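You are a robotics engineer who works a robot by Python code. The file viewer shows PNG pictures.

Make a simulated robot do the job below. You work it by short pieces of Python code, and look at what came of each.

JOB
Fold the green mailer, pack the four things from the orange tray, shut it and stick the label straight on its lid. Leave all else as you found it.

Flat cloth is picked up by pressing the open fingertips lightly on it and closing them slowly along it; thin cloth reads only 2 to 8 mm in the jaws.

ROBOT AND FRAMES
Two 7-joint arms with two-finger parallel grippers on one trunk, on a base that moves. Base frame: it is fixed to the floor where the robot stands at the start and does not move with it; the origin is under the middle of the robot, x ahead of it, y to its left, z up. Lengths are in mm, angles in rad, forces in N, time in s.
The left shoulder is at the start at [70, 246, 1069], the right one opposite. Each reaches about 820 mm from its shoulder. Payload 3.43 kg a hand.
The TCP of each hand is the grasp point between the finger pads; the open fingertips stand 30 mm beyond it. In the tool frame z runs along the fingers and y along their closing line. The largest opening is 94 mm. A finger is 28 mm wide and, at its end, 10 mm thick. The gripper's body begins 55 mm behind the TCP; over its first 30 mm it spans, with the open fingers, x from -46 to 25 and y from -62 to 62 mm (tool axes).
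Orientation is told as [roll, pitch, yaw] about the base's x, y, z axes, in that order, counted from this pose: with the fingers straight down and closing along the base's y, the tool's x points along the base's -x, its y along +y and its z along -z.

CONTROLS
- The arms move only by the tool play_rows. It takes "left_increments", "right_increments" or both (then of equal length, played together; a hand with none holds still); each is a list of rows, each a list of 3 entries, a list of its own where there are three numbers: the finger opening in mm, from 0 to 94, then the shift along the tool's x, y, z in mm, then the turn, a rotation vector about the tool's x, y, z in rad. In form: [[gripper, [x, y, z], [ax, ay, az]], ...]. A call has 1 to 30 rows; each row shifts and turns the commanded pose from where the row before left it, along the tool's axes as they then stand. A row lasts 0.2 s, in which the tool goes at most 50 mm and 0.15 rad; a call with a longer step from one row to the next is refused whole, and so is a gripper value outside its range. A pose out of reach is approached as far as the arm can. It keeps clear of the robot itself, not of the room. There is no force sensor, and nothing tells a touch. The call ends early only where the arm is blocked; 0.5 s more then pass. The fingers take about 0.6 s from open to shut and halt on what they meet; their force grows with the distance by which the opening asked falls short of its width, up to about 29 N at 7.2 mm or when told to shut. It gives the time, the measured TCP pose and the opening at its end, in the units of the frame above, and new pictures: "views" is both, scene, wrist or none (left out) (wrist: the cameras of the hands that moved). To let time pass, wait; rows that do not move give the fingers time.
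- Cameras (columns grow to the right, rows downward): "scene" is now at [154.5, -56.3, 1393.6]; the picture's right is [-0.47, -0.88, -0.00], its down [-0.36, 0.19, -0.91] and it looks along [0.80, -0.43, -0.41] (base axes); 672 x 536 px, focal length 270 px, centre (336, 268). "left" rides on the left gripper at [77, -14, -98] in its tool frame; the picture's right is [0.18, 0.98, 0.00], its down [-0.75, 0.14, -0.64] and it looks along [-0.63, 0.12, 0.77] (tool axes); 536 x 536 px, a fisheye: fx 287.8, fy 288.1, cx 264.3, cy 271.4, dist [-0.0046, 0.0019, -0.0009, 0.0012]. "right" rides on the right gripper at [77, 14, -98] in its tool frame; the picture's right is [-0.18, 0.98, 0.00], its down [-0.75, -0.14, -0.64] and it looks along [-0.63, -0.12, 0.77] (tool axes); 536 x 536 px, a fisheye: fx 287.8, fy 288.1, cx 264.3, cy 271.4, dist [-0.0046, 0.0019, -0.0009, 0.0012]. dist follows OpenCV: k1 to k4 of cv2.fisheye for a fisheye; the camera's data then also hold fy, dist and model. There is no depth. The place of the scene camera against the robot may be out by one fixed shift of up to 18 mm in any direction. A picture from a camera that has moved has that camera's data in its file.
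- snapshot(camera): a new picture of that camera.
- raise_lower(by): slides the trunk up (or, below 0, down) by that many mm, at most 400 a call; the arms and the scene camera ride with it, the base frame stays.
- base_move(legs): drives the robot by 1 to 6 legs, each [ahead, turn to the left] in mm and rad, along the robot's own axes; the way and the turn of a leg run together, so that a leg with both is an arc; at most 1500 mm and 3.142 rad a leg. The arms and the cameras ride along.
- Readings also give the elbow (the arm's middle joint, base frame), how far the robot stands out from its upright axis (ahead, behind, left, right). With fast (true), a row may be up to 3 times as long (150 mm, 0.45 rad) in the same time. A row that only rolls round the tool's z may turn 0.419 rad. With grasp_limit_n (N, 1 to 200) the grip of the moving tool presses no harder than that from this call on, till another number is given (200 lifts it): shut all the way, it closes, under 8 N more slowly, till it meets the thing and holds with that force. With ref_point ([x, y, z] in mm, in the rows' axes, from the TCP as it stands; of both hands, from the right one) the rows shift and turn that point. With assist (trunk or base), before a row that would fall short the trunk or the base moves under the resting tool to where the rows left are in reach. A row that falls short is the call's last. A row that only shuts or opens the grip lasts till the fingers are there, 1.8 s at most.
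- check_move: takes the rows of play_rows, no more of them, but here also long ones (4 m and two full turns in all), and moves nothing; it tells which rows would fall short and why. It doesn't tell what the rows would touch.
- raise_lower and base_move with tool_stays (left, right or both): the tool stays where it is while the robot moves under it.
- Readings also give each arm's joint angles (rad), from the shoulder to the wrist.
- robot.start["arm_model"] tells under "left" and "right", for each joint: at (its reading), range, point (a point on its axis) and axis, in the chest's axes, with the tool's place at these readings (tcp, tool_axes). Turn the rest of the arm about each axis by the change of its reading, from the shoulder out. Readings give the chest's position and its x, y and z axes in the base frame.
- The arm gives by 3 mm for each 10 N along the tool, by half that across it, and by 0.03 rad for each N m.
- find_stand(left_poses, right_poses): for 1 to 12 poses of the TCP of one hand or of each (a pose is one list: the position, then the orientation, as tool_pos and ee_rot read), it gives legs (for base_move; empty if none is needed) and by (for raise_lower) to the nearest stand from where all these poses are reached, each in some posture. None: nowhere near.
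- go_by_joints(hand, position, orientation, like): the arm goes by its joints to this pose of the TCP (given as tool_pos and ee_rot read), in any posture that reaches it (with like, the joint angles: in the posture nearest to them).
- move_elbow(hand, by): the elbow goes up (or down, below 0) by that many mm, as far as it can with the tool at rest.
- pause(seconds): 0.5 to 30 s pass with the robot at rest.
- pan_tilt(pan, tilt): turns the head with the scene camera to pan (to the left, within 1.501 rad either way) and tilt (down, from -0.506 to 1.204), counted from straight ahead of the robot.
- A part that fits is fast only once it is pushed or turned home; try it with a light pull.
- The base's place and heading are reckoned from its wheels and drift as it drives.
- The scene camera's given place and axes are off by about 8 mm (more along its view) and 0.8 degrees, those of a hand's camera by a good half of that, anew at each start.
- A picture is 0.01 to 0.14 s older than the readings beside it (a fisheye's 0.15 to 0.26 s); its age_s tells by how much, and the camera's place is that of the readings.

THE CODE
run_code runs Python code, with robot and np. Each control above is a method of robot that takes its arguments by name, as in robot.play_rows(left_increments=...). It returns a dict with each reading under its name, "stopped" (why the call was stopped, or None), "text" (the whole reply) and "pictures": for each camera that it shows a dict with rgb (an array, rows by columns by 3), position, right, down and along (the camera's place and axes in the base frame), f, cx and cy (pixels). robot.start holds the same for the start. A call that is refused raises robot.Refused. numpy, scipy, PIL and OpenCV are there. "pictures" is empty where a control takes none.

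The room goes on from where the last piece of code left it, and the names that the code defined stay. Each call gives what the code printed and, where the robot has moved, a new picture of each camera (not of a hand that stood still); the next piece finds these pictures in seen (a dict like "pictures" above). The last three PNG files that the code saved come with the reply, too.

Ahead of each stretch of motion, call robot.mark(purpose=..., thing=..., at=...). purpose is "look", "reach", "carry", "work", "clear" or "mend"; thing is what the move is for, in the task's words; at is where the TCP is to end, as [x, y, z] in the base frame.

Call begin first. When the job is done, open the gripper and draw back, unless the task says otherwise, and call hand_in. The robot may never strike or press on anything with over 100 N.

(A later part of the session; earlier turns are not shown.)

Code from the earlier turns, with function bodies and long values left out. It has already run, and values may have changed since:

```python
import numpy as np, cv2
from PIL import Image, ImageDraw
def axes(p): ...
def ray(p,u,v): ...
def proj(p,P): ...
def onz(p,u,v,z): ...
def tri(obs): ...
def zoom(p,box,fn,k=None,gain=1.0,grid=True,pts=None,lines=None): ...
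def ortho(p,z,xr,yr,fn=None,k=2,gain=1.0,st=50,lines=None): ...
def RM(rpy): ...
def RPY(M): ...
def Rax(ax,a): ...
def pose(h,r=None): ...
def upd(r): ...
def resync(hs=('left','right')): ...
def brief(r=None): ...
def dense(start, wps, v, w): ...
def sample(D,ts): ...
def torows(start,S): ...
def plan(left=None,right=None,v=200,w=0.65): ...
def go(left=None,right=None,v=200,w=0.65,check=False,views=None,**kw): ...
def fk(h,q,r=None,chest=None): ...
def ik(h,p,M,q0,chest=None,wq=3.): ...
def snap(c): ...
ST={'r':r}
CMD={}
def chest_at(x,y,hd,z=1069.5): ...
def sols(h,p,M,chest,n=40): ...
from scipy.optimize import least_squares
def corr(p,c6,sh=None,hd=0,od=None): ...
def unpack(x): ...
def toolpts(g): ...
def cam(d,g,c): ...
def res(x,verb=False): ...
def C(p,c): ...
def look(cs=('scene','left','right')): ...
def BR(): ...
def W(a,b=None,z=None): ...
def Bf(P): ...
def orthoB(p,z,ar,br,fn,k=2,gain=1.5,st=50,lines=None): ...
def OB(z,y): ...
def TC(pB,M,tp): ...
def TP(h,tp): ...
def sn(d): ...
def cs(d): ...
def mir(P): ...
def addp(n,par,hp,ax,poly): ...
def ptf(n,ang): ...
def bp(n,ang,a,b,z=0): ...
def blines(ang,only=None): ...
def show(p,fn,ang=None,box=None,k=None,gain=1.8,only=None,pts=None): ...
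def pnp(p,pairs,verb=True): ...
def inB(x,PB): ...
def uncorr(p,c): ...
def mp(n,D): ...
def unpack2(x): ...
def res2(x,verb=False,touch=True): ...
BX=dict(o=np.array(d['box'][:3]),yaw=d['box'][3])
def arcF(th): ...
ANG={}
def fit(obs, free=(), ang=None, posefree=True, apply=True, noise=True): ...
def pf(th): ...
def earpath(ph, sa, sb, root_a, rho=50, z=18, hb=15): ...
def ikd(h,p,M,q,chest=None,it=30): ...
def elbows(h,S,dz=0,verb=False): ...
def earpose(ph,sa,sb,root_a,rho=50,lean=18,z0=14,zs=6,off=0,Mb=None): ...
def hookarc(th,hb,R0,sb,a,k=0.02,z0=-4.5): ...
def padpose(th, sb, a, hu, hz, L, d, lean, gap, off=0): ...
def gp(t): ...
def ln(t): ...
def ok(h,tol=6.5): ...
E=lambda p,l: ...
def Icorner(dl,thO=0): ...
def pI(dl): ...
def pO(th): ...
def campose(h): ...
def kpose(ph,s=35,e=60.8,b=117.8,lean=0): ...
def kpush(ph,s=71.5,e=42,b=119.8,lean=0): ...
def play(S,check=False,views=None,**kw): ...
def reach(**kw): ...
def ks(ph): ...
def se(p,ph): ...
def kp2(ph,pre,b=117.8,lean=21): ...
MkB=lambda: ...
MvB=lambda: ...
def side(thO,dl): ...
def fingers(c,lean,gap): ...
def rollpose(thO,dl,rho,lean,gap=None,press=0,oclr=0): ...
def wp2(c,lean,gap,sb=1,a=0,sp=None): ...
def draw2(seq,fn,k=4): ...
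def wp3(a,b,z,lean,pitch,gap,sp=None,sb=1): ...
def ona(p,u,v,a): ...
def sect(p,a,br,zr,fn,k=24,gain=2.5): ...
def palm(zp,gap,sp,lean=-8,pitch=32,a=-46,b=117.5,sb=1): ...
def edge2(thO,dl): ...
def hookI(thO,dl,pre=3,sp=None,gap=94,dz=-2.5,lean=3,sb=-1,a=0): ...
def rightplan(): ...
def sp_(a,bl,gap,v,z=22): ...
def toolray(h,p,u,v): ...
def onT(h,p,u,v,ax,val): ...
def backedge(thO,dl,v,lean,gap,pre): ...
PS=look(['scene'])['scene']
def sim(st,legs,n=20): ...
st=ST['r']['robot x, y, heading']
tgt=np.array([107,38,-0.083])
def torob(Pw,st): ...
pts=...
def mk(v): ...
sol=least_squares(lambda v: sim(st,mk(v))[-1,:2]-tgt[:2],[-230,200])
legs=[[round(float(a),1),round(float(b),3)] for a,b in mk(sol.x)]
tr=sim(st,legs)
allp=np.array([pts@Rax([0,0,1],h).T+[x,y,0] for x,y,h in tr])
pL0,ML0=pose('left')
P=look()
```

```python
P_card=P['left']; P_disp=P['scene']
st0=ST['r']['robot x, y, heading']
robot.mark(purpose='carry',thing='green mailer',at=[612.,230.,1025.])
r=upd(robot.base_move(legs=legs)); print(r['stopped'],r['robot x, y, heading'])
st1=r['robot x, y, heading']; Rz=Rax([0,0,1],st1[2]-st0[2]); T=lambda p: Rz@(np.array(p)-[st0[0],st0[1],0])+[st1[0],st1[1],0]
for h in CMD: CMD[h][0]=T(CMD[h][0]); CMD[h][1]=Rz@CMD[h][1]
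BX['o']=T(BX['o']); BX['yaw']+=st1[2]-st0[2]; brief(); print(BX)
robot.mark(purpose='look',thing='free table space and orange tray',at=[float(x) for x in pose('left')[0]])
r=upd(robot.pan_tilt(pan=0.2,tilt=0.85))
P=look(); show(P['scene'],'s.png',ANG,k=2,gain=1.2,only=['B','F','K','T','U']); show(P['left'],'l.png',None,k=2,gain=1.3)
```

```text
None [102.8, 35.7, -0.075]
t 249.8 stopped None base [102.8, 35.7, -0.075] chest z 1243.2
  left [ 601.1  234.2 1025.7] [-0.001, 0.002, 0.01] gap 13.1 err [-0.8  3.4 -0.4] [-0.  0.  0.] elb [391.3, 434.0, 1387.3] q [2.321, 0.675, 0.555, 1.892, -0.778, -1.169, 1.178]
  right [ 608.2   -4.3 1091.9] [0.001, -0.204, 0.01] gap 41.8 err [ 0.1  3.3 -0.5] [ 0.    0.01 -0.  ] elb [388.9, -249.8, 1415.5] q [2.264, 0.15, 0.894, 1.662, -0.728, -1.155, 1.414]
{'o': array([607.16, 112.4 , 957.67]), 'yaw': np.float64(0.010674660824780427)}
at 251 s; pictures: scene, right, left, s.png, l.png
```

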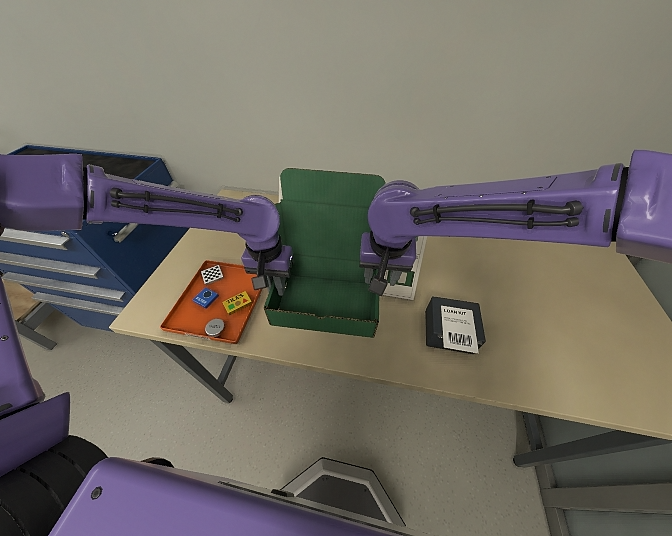

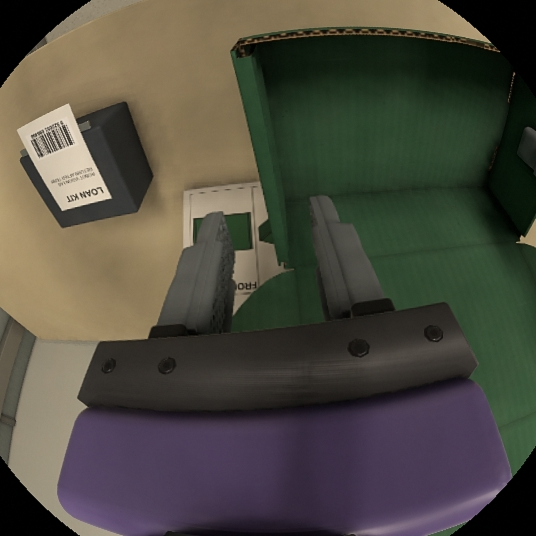

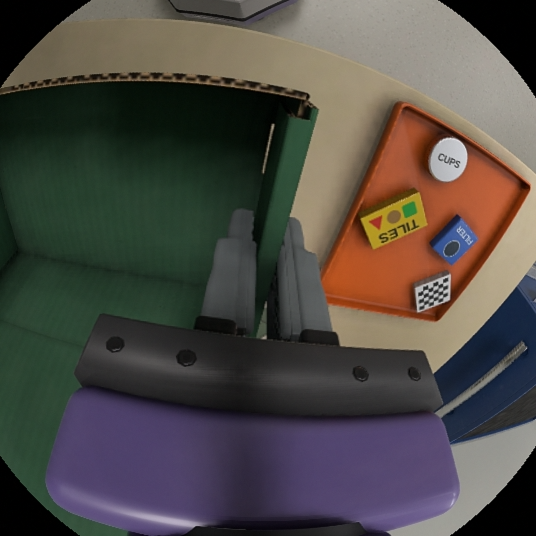

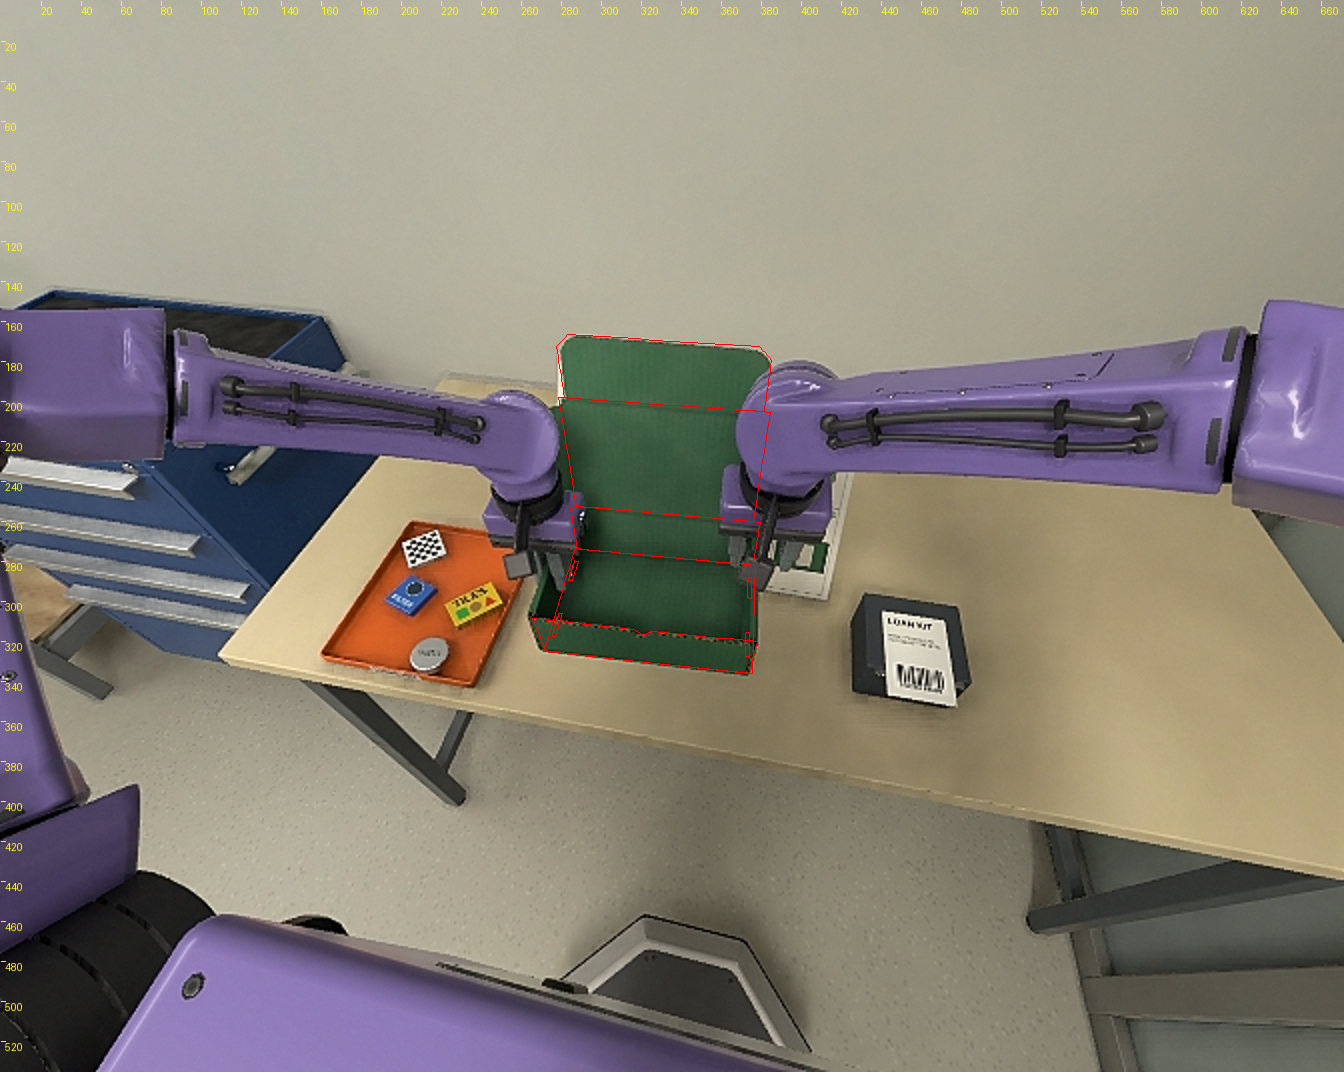

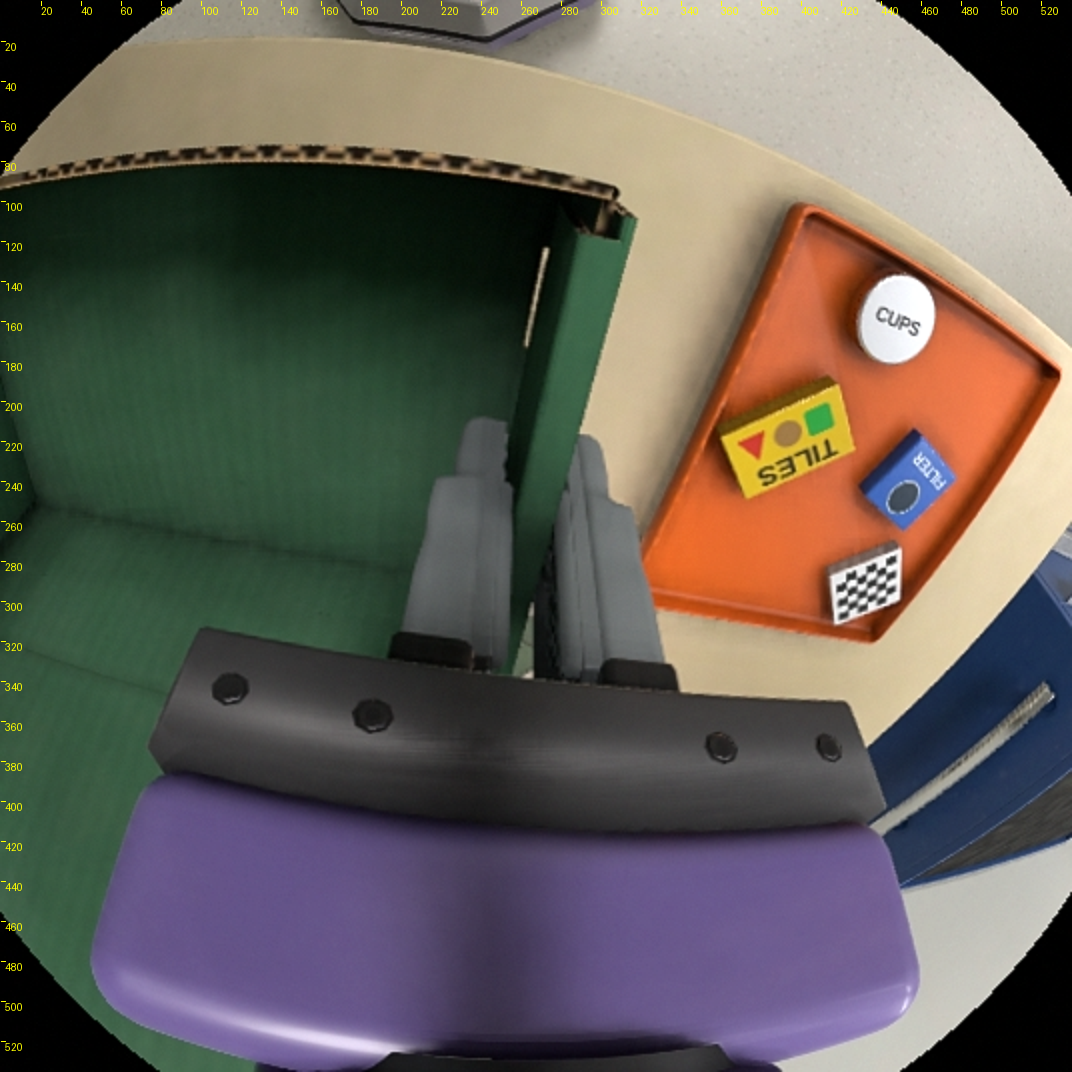

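```python
import inspect
P=look()
for c in P:
    im=Image.fromarray(np.clip(P[c]['rgb'].astype(float)*1.3,0,255).astype(np.uint8)); im=im.resize((im.width*2,im.height*2),Image.LANCZOS); im.save(f'{c}_v.png')
print(ST['r']['text'])
import dis
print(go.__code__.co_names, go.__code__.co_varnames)
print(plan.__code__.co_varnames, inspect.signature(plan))
```

```text
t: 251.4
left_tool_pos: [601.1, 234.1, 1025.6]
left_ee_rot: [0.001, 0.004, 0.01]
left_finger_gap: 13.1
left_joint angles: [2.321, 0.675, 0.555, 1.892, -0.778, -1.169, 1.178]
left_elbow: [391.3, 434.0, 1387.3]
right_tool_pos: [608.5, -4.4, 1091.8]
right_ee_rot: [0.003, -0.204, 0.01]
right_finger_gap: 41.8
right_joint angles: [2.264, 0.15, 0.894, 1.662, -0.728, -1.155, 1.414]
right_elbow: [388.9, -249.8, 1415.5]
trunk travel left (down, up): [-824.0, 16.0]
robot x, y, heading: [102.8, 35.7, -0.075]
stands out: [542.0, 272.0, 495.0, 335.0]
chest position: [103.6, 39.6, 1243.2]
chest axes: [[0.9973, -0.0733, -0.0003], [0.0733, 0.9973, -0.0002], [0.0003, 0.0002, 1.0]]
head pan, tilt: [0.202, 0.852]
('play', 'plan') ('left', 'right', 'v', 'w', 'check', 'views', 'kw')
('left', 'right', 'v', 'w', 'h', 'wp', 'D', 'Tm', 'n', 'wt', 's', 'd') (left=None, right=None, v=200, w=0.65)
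at 251 s; pictures: scene_v.png, left_v.png, right_v.png
```

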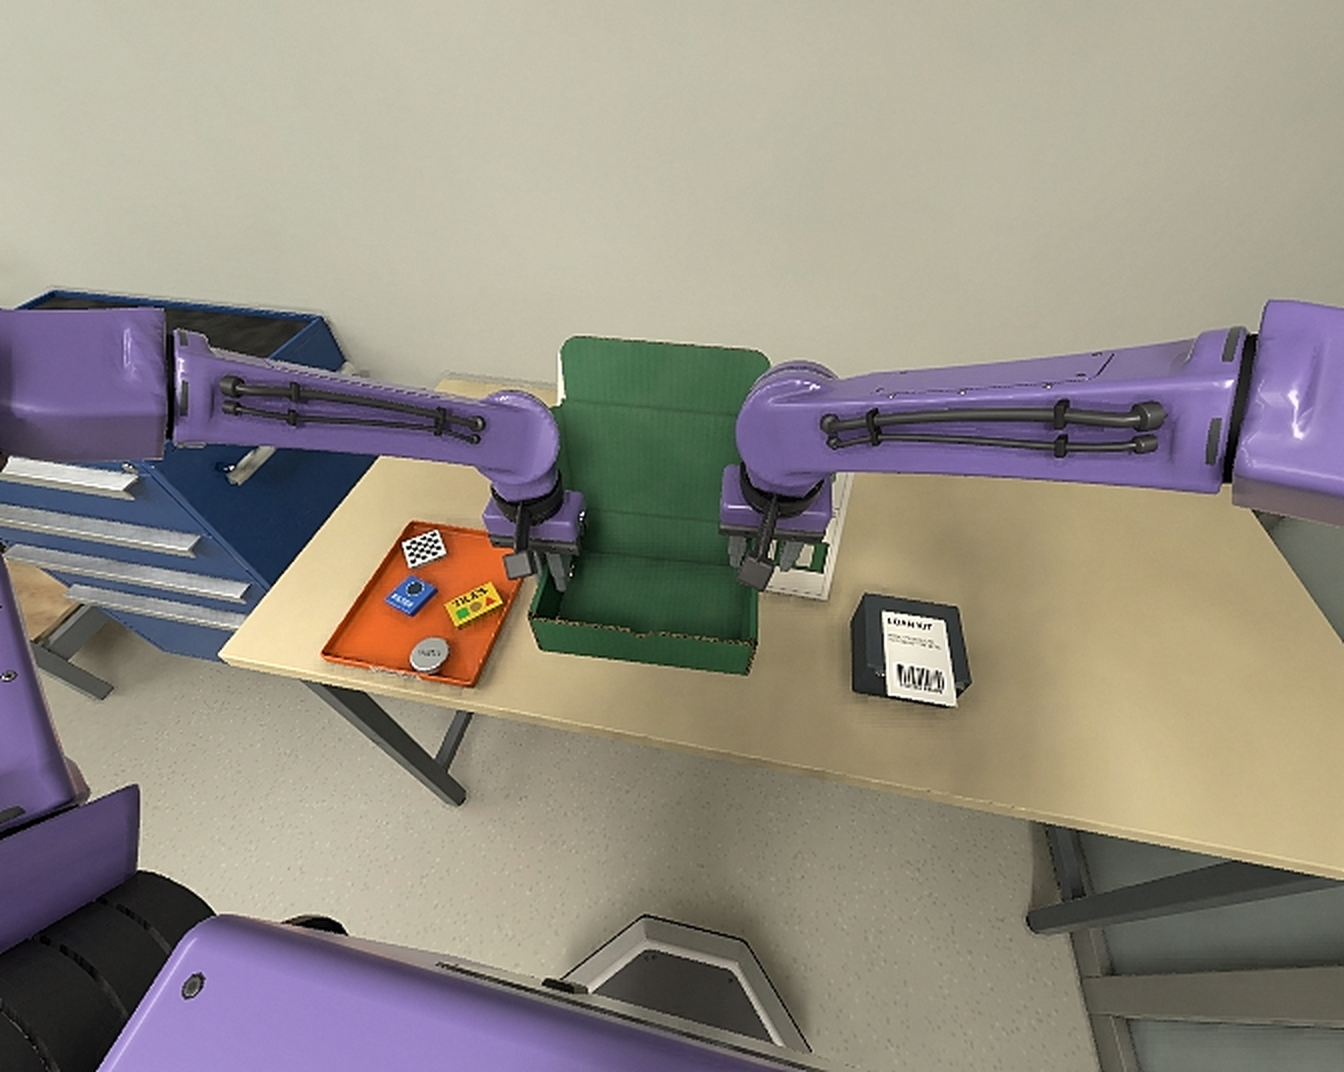

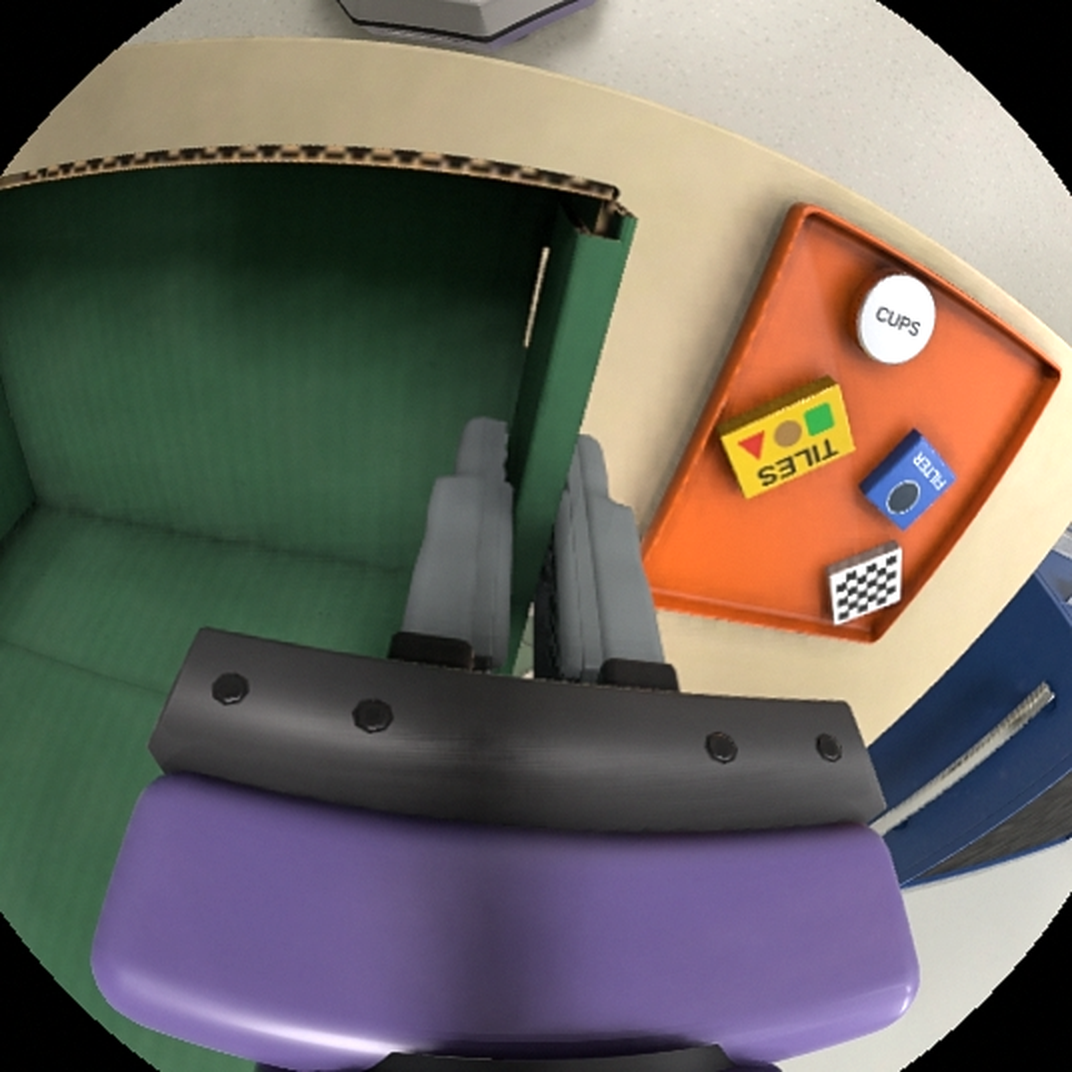

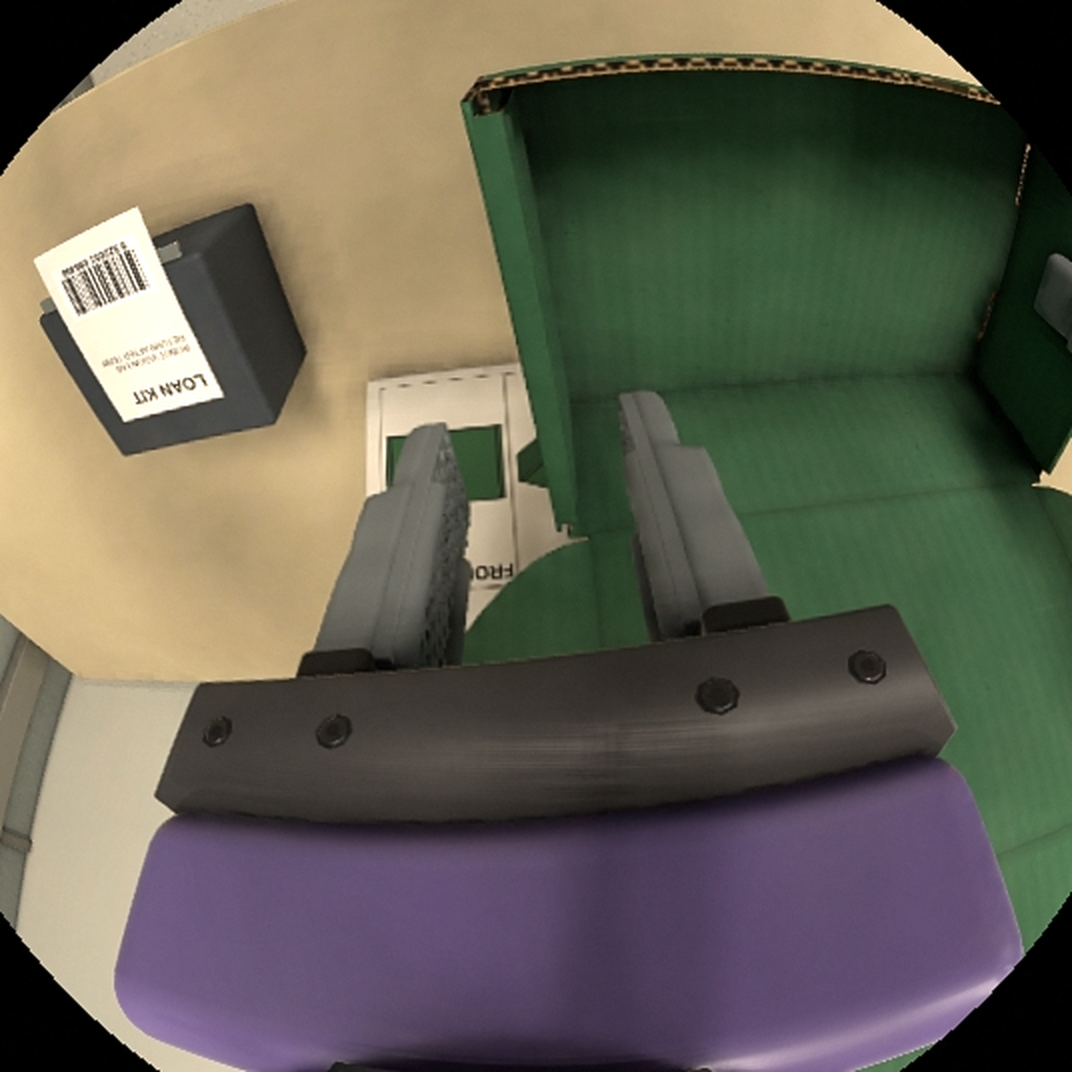

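```python
a=ortho(P['scene'],860.1,(440,820),(-320,600),'o_s.png',k=1.5,gain=1.2)
b=ortho(P['left'],860.1,(440,820),(200,600),'o_l.png',k=3,gain=1.2)
c=ortho(P['right'],860.1,(440,820),(-320,100),'o_r.png',k=3,gain=1.2)
```

```text
at 251 s; pictures: o_s.png, o_l.png, o_r.png
```

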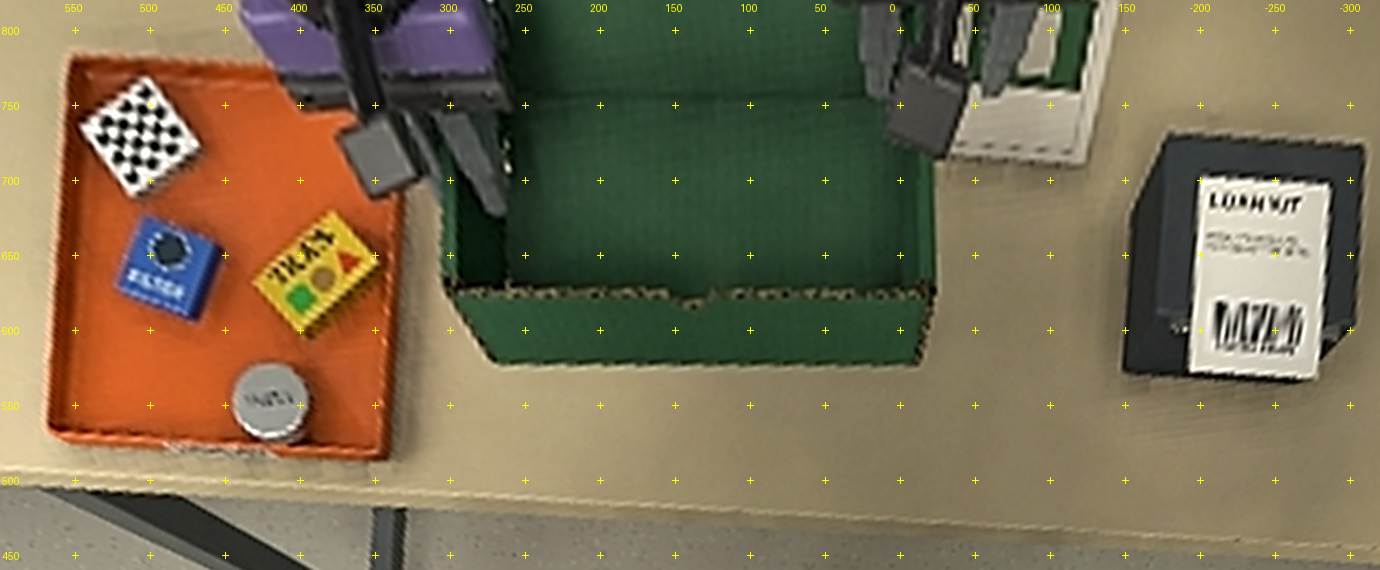

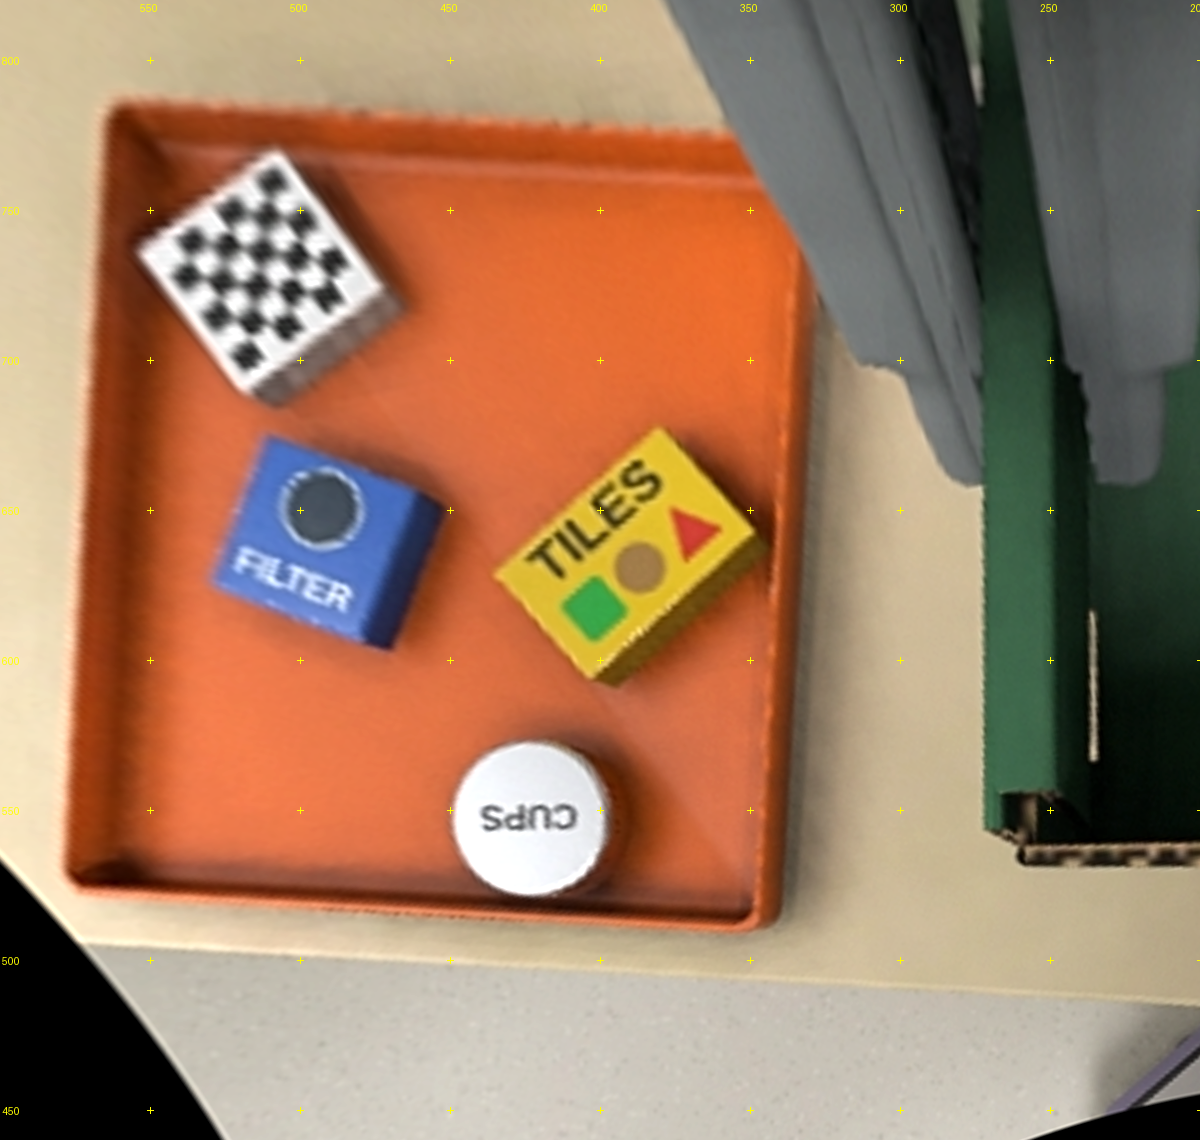

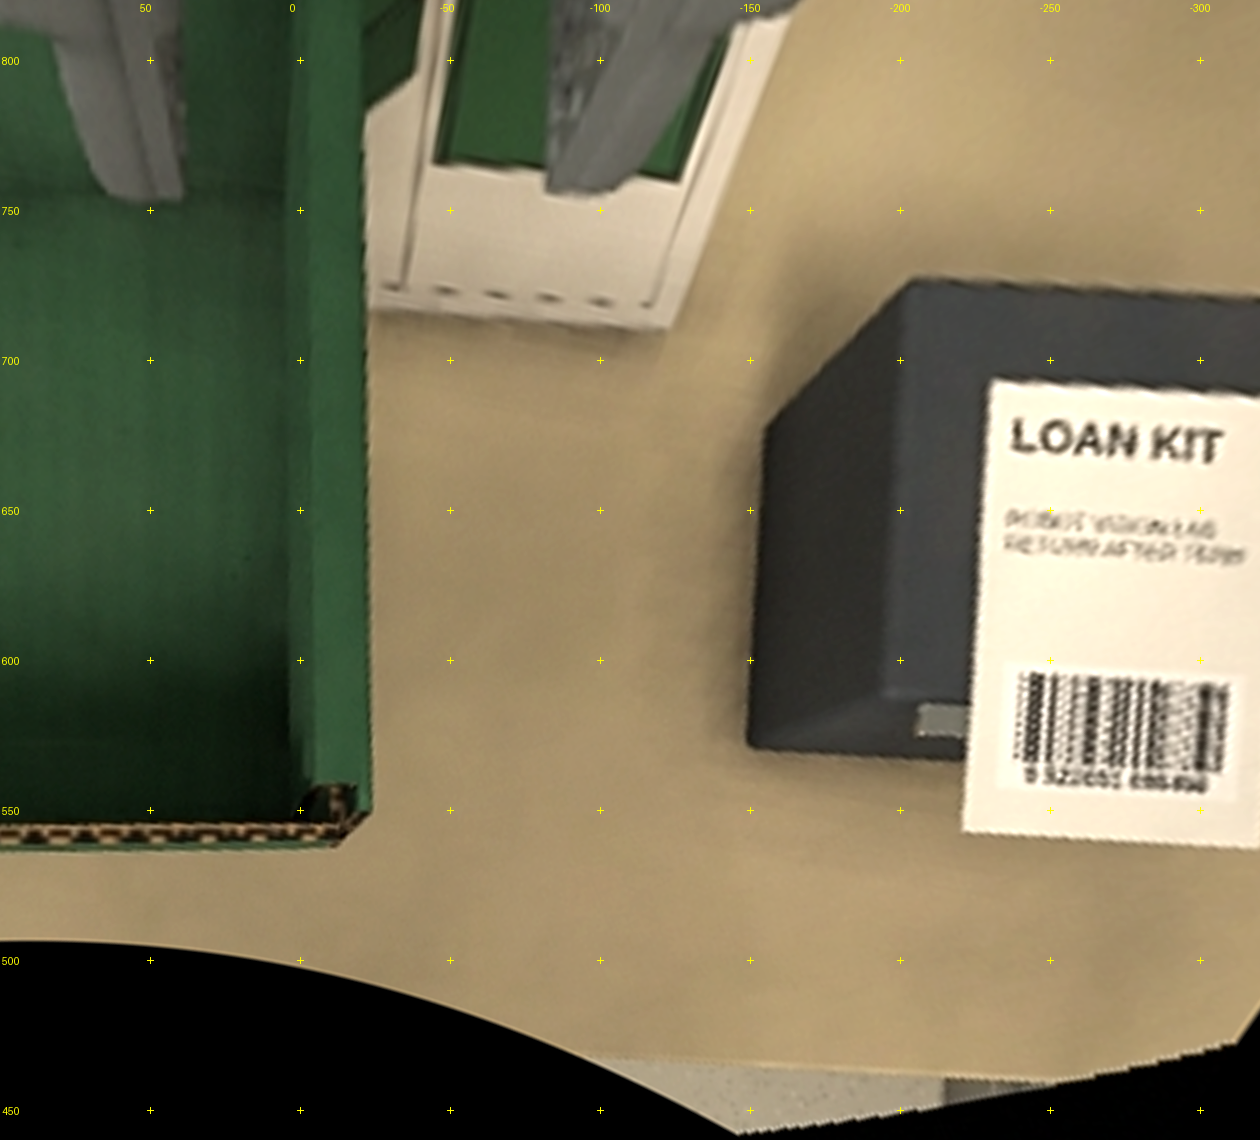

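```python
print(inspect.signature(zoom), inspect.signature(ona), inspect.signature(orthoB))
def crop(p,box,fn,k=8,gain=2.0):
    im=Image.fromarray(np.clip(p['rgb'].astype(float)*gain,0,255).astype(np.uint8)).crop(box); im=im.resize((im.width*k,im.height*k),Image.BICUBIC); d=ImageDraw.Draw(im)
    st=10 if k>=5 else 20
    for u in range((box[0]//st+1)*st,box[2],st): d.text(((u-box[0]+.5)*k-8,2),str(u),fill=(255,0,0)); d.line([(u-box[0]+.5)*k,12,(u-box[0]+.5)*k,20],fill=(255,0,0))
    for v in range((box[1]//st+1)*st,box[3],st): d.text((2,(v-box[1]+.5)*k-5),str(v),fill=(255,0,0)); d.line([22,(v-box[1]+.5)*k,30,(v-box[1]+.5)*k],fill=(255,0,0))
    im.save(fn)
crop(P['right'],(450,50,536,200),'z1.png',k=8,gain=2.5)
crop(P['left'],(230,80,330,200),'z2.png',k=10,gain=2.5)
sect(P['left'],-74.5,(100,131),(62,93),'z3.png')
```

```text
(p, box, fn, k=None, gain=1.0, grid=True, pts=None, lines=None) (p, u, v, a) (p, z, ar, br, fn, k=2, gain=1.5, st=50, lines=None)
at 251 s; pictures: z1.png, z2.png, z3.png
```

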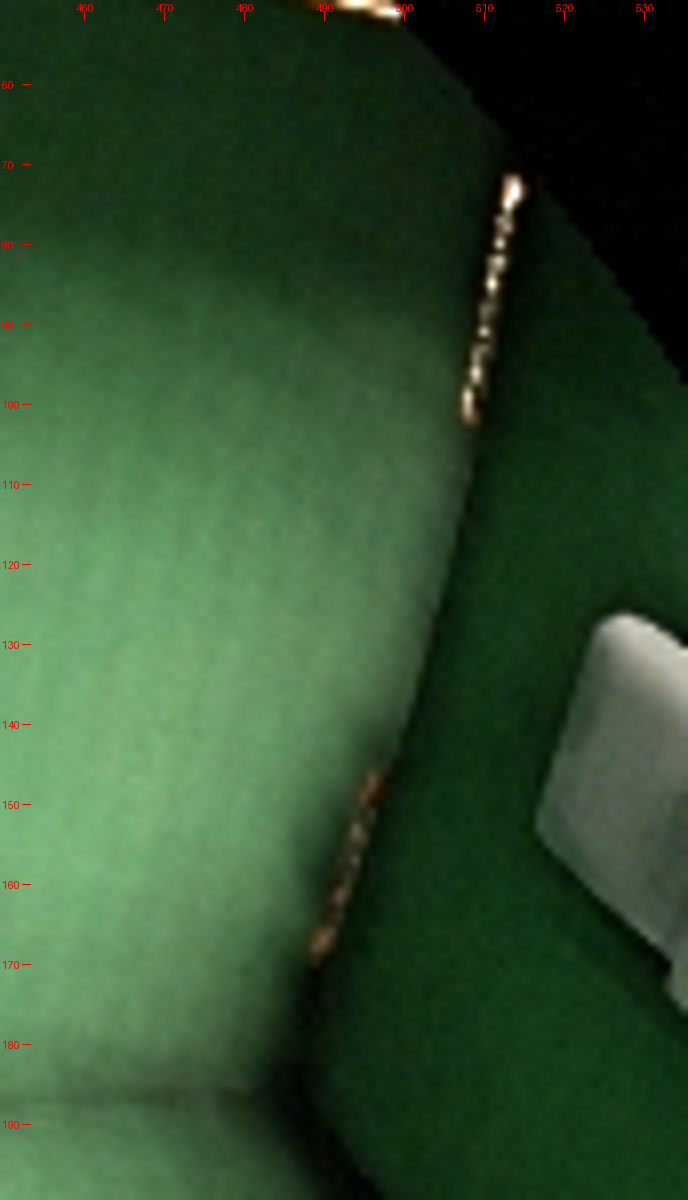

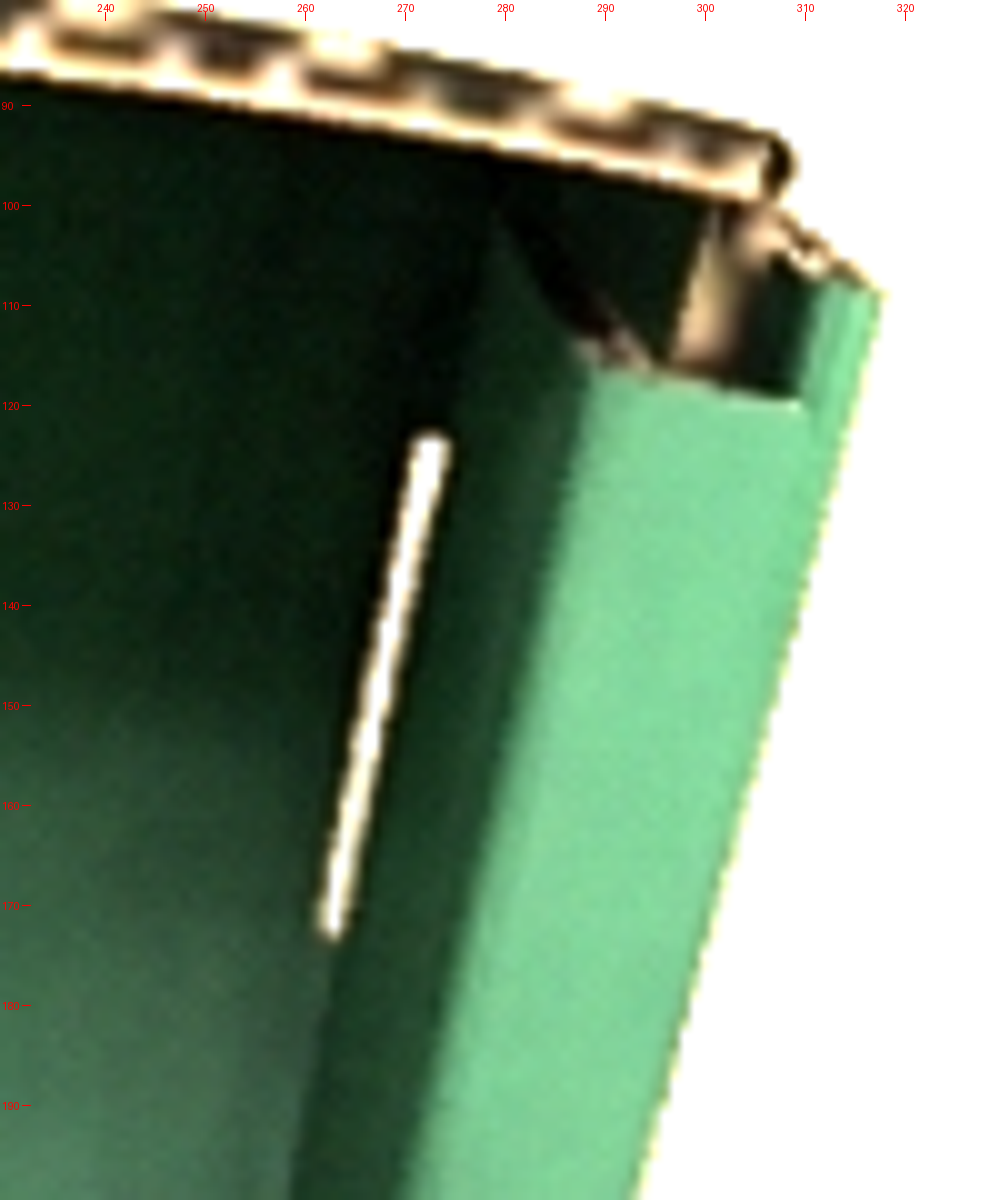

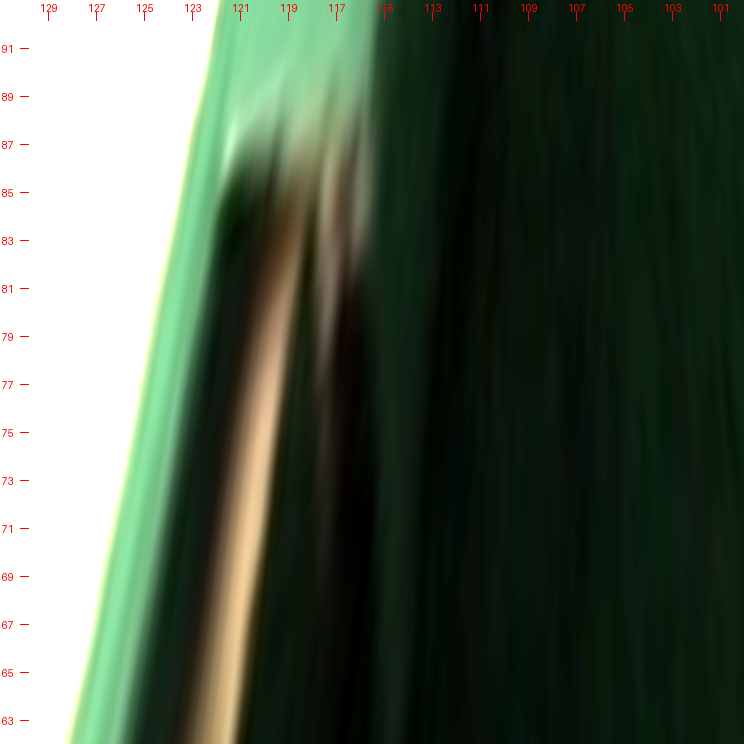

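```python
P_air=P
robot.mark(purpose="carry",thing="green mailer",at=[601,234,931])
r=robot.raise_lower(by=-94); upd(r); brief()
P=look()
print(r['chest position'], r['left_tool_pos'], r['right_tool_pos'])
```

```text
t 253.1 stopped None base [102.8, 35.7, -0.075] chest z 1150.9
  left [603.1 234.1 932.1] [-0.006, 0.001, 0.009] gap 13.1 err [  1.2   3.3 -94. ] [-0.01  0.    0.  ] elb [393.3, 433.3, 1291.3] q [2.323, 0.679, 0.555, 1.895, -0.782, -1.164, 1.176]
  right [608.6  -3.9 996.7] [0.003, -0.204, 0.01] gap 41.8 err [  0.5   3.7 -95.7] [ 0.    0.01 -0.  ] elb [388.6, -251.5, 1322.5] q [2.264, 0.15, 0.894, 1.662, -0.73, -1.154, 1.414]
[102.1, 38.1, 1150.9] [603.1, 234.1, 932.1] [608.6, -3.9, 996.7]
at 253 s; pictures: scene, right, left
```

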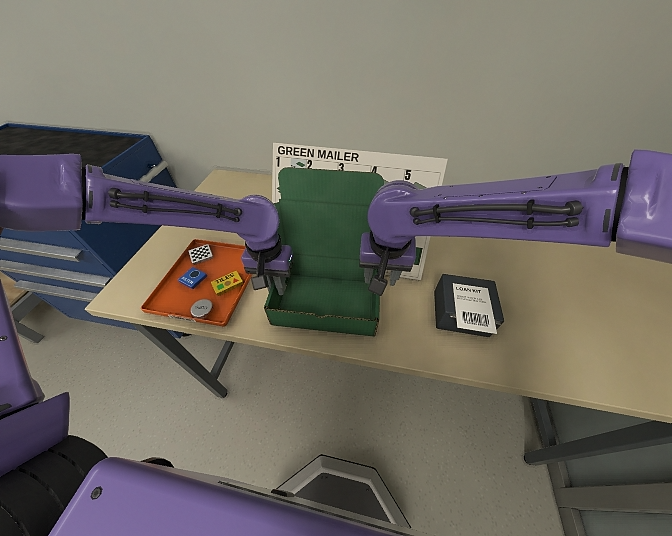

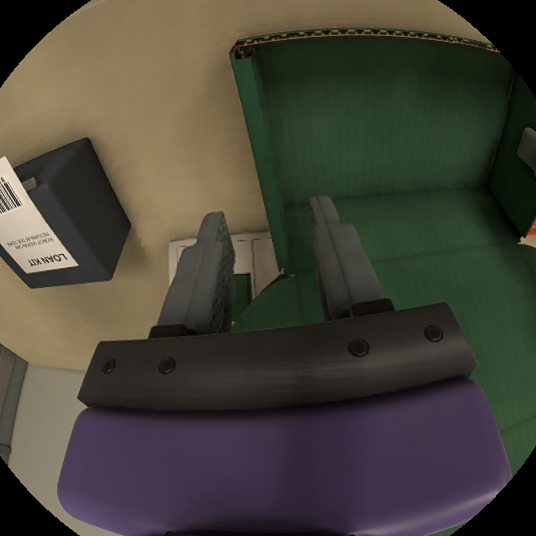

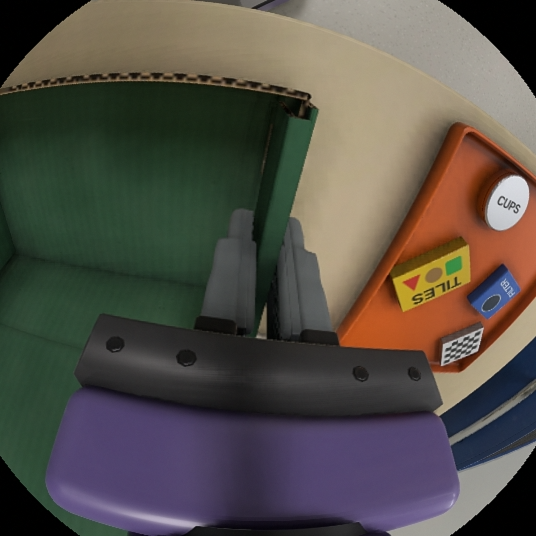

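```python
for h in CMD: CMD[h][0]=CMD[h][0]+np.array([0.7,3.4,-94.])
BX['o']=np.array([608.2,115.5,862.7])
P_down=P
crop(P['right'],(200,10,536,290),'z1.png',k=4,gain=2.0)
crop(P['left'],(0,50,340,340),'z2.png',k=4,gain=2.0)
for c in ['right','left']:
    print(c,[ (l, proj(P[c],W(bp(l[0],ANG,l[1]*.9945,l[2]*.9945,0))).round(1)) for l in [('F',-154.4,119),('F',-154.4,-119),('OL',-78.5,199.7),('OR',-78.5,-199.7),('B',78,114),('B',78,-114),('B',-78,114),('B',-78,-114)]])
```

```text
right [(('F', -154.4, 119), array([584.9,  80.9])), (('F', -154.4, -119), array([235.7,  47.6])), (('OL', -78.5, 199.7), array([587.5,  84.8])), (('OR', -78.5, -199.7), array([229.8,  53.1])), (('B', 78, 114), array([482.1, 187. ])), (('B', 78, -114), array([281.6, 206. ])), (('B', -78, 114), array([514.8,  50.4])), (('B', -78, -114), array([249.3,  37.8]))]
left [(('F', -154.4, 119), array([310.1,  99.5])), (('F', -154.4, -119), array([-102.6,  124.8])), (('OL', -78.5, 199.7), array([318.7, 107.9])), (('OR', -78.5, -199.7), array([-105.2,  129. ])), (('B', 78, 114), array([240.3, 291.5])), (('B', 78, -114), array([ 17.1, 254.2])), (('B', -78, 114), array([281.1,  88.4])), (('B', -78, -114), array([-18.5,  94.4]))]
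at 253 s; pictures: z1.png, z2.png
```

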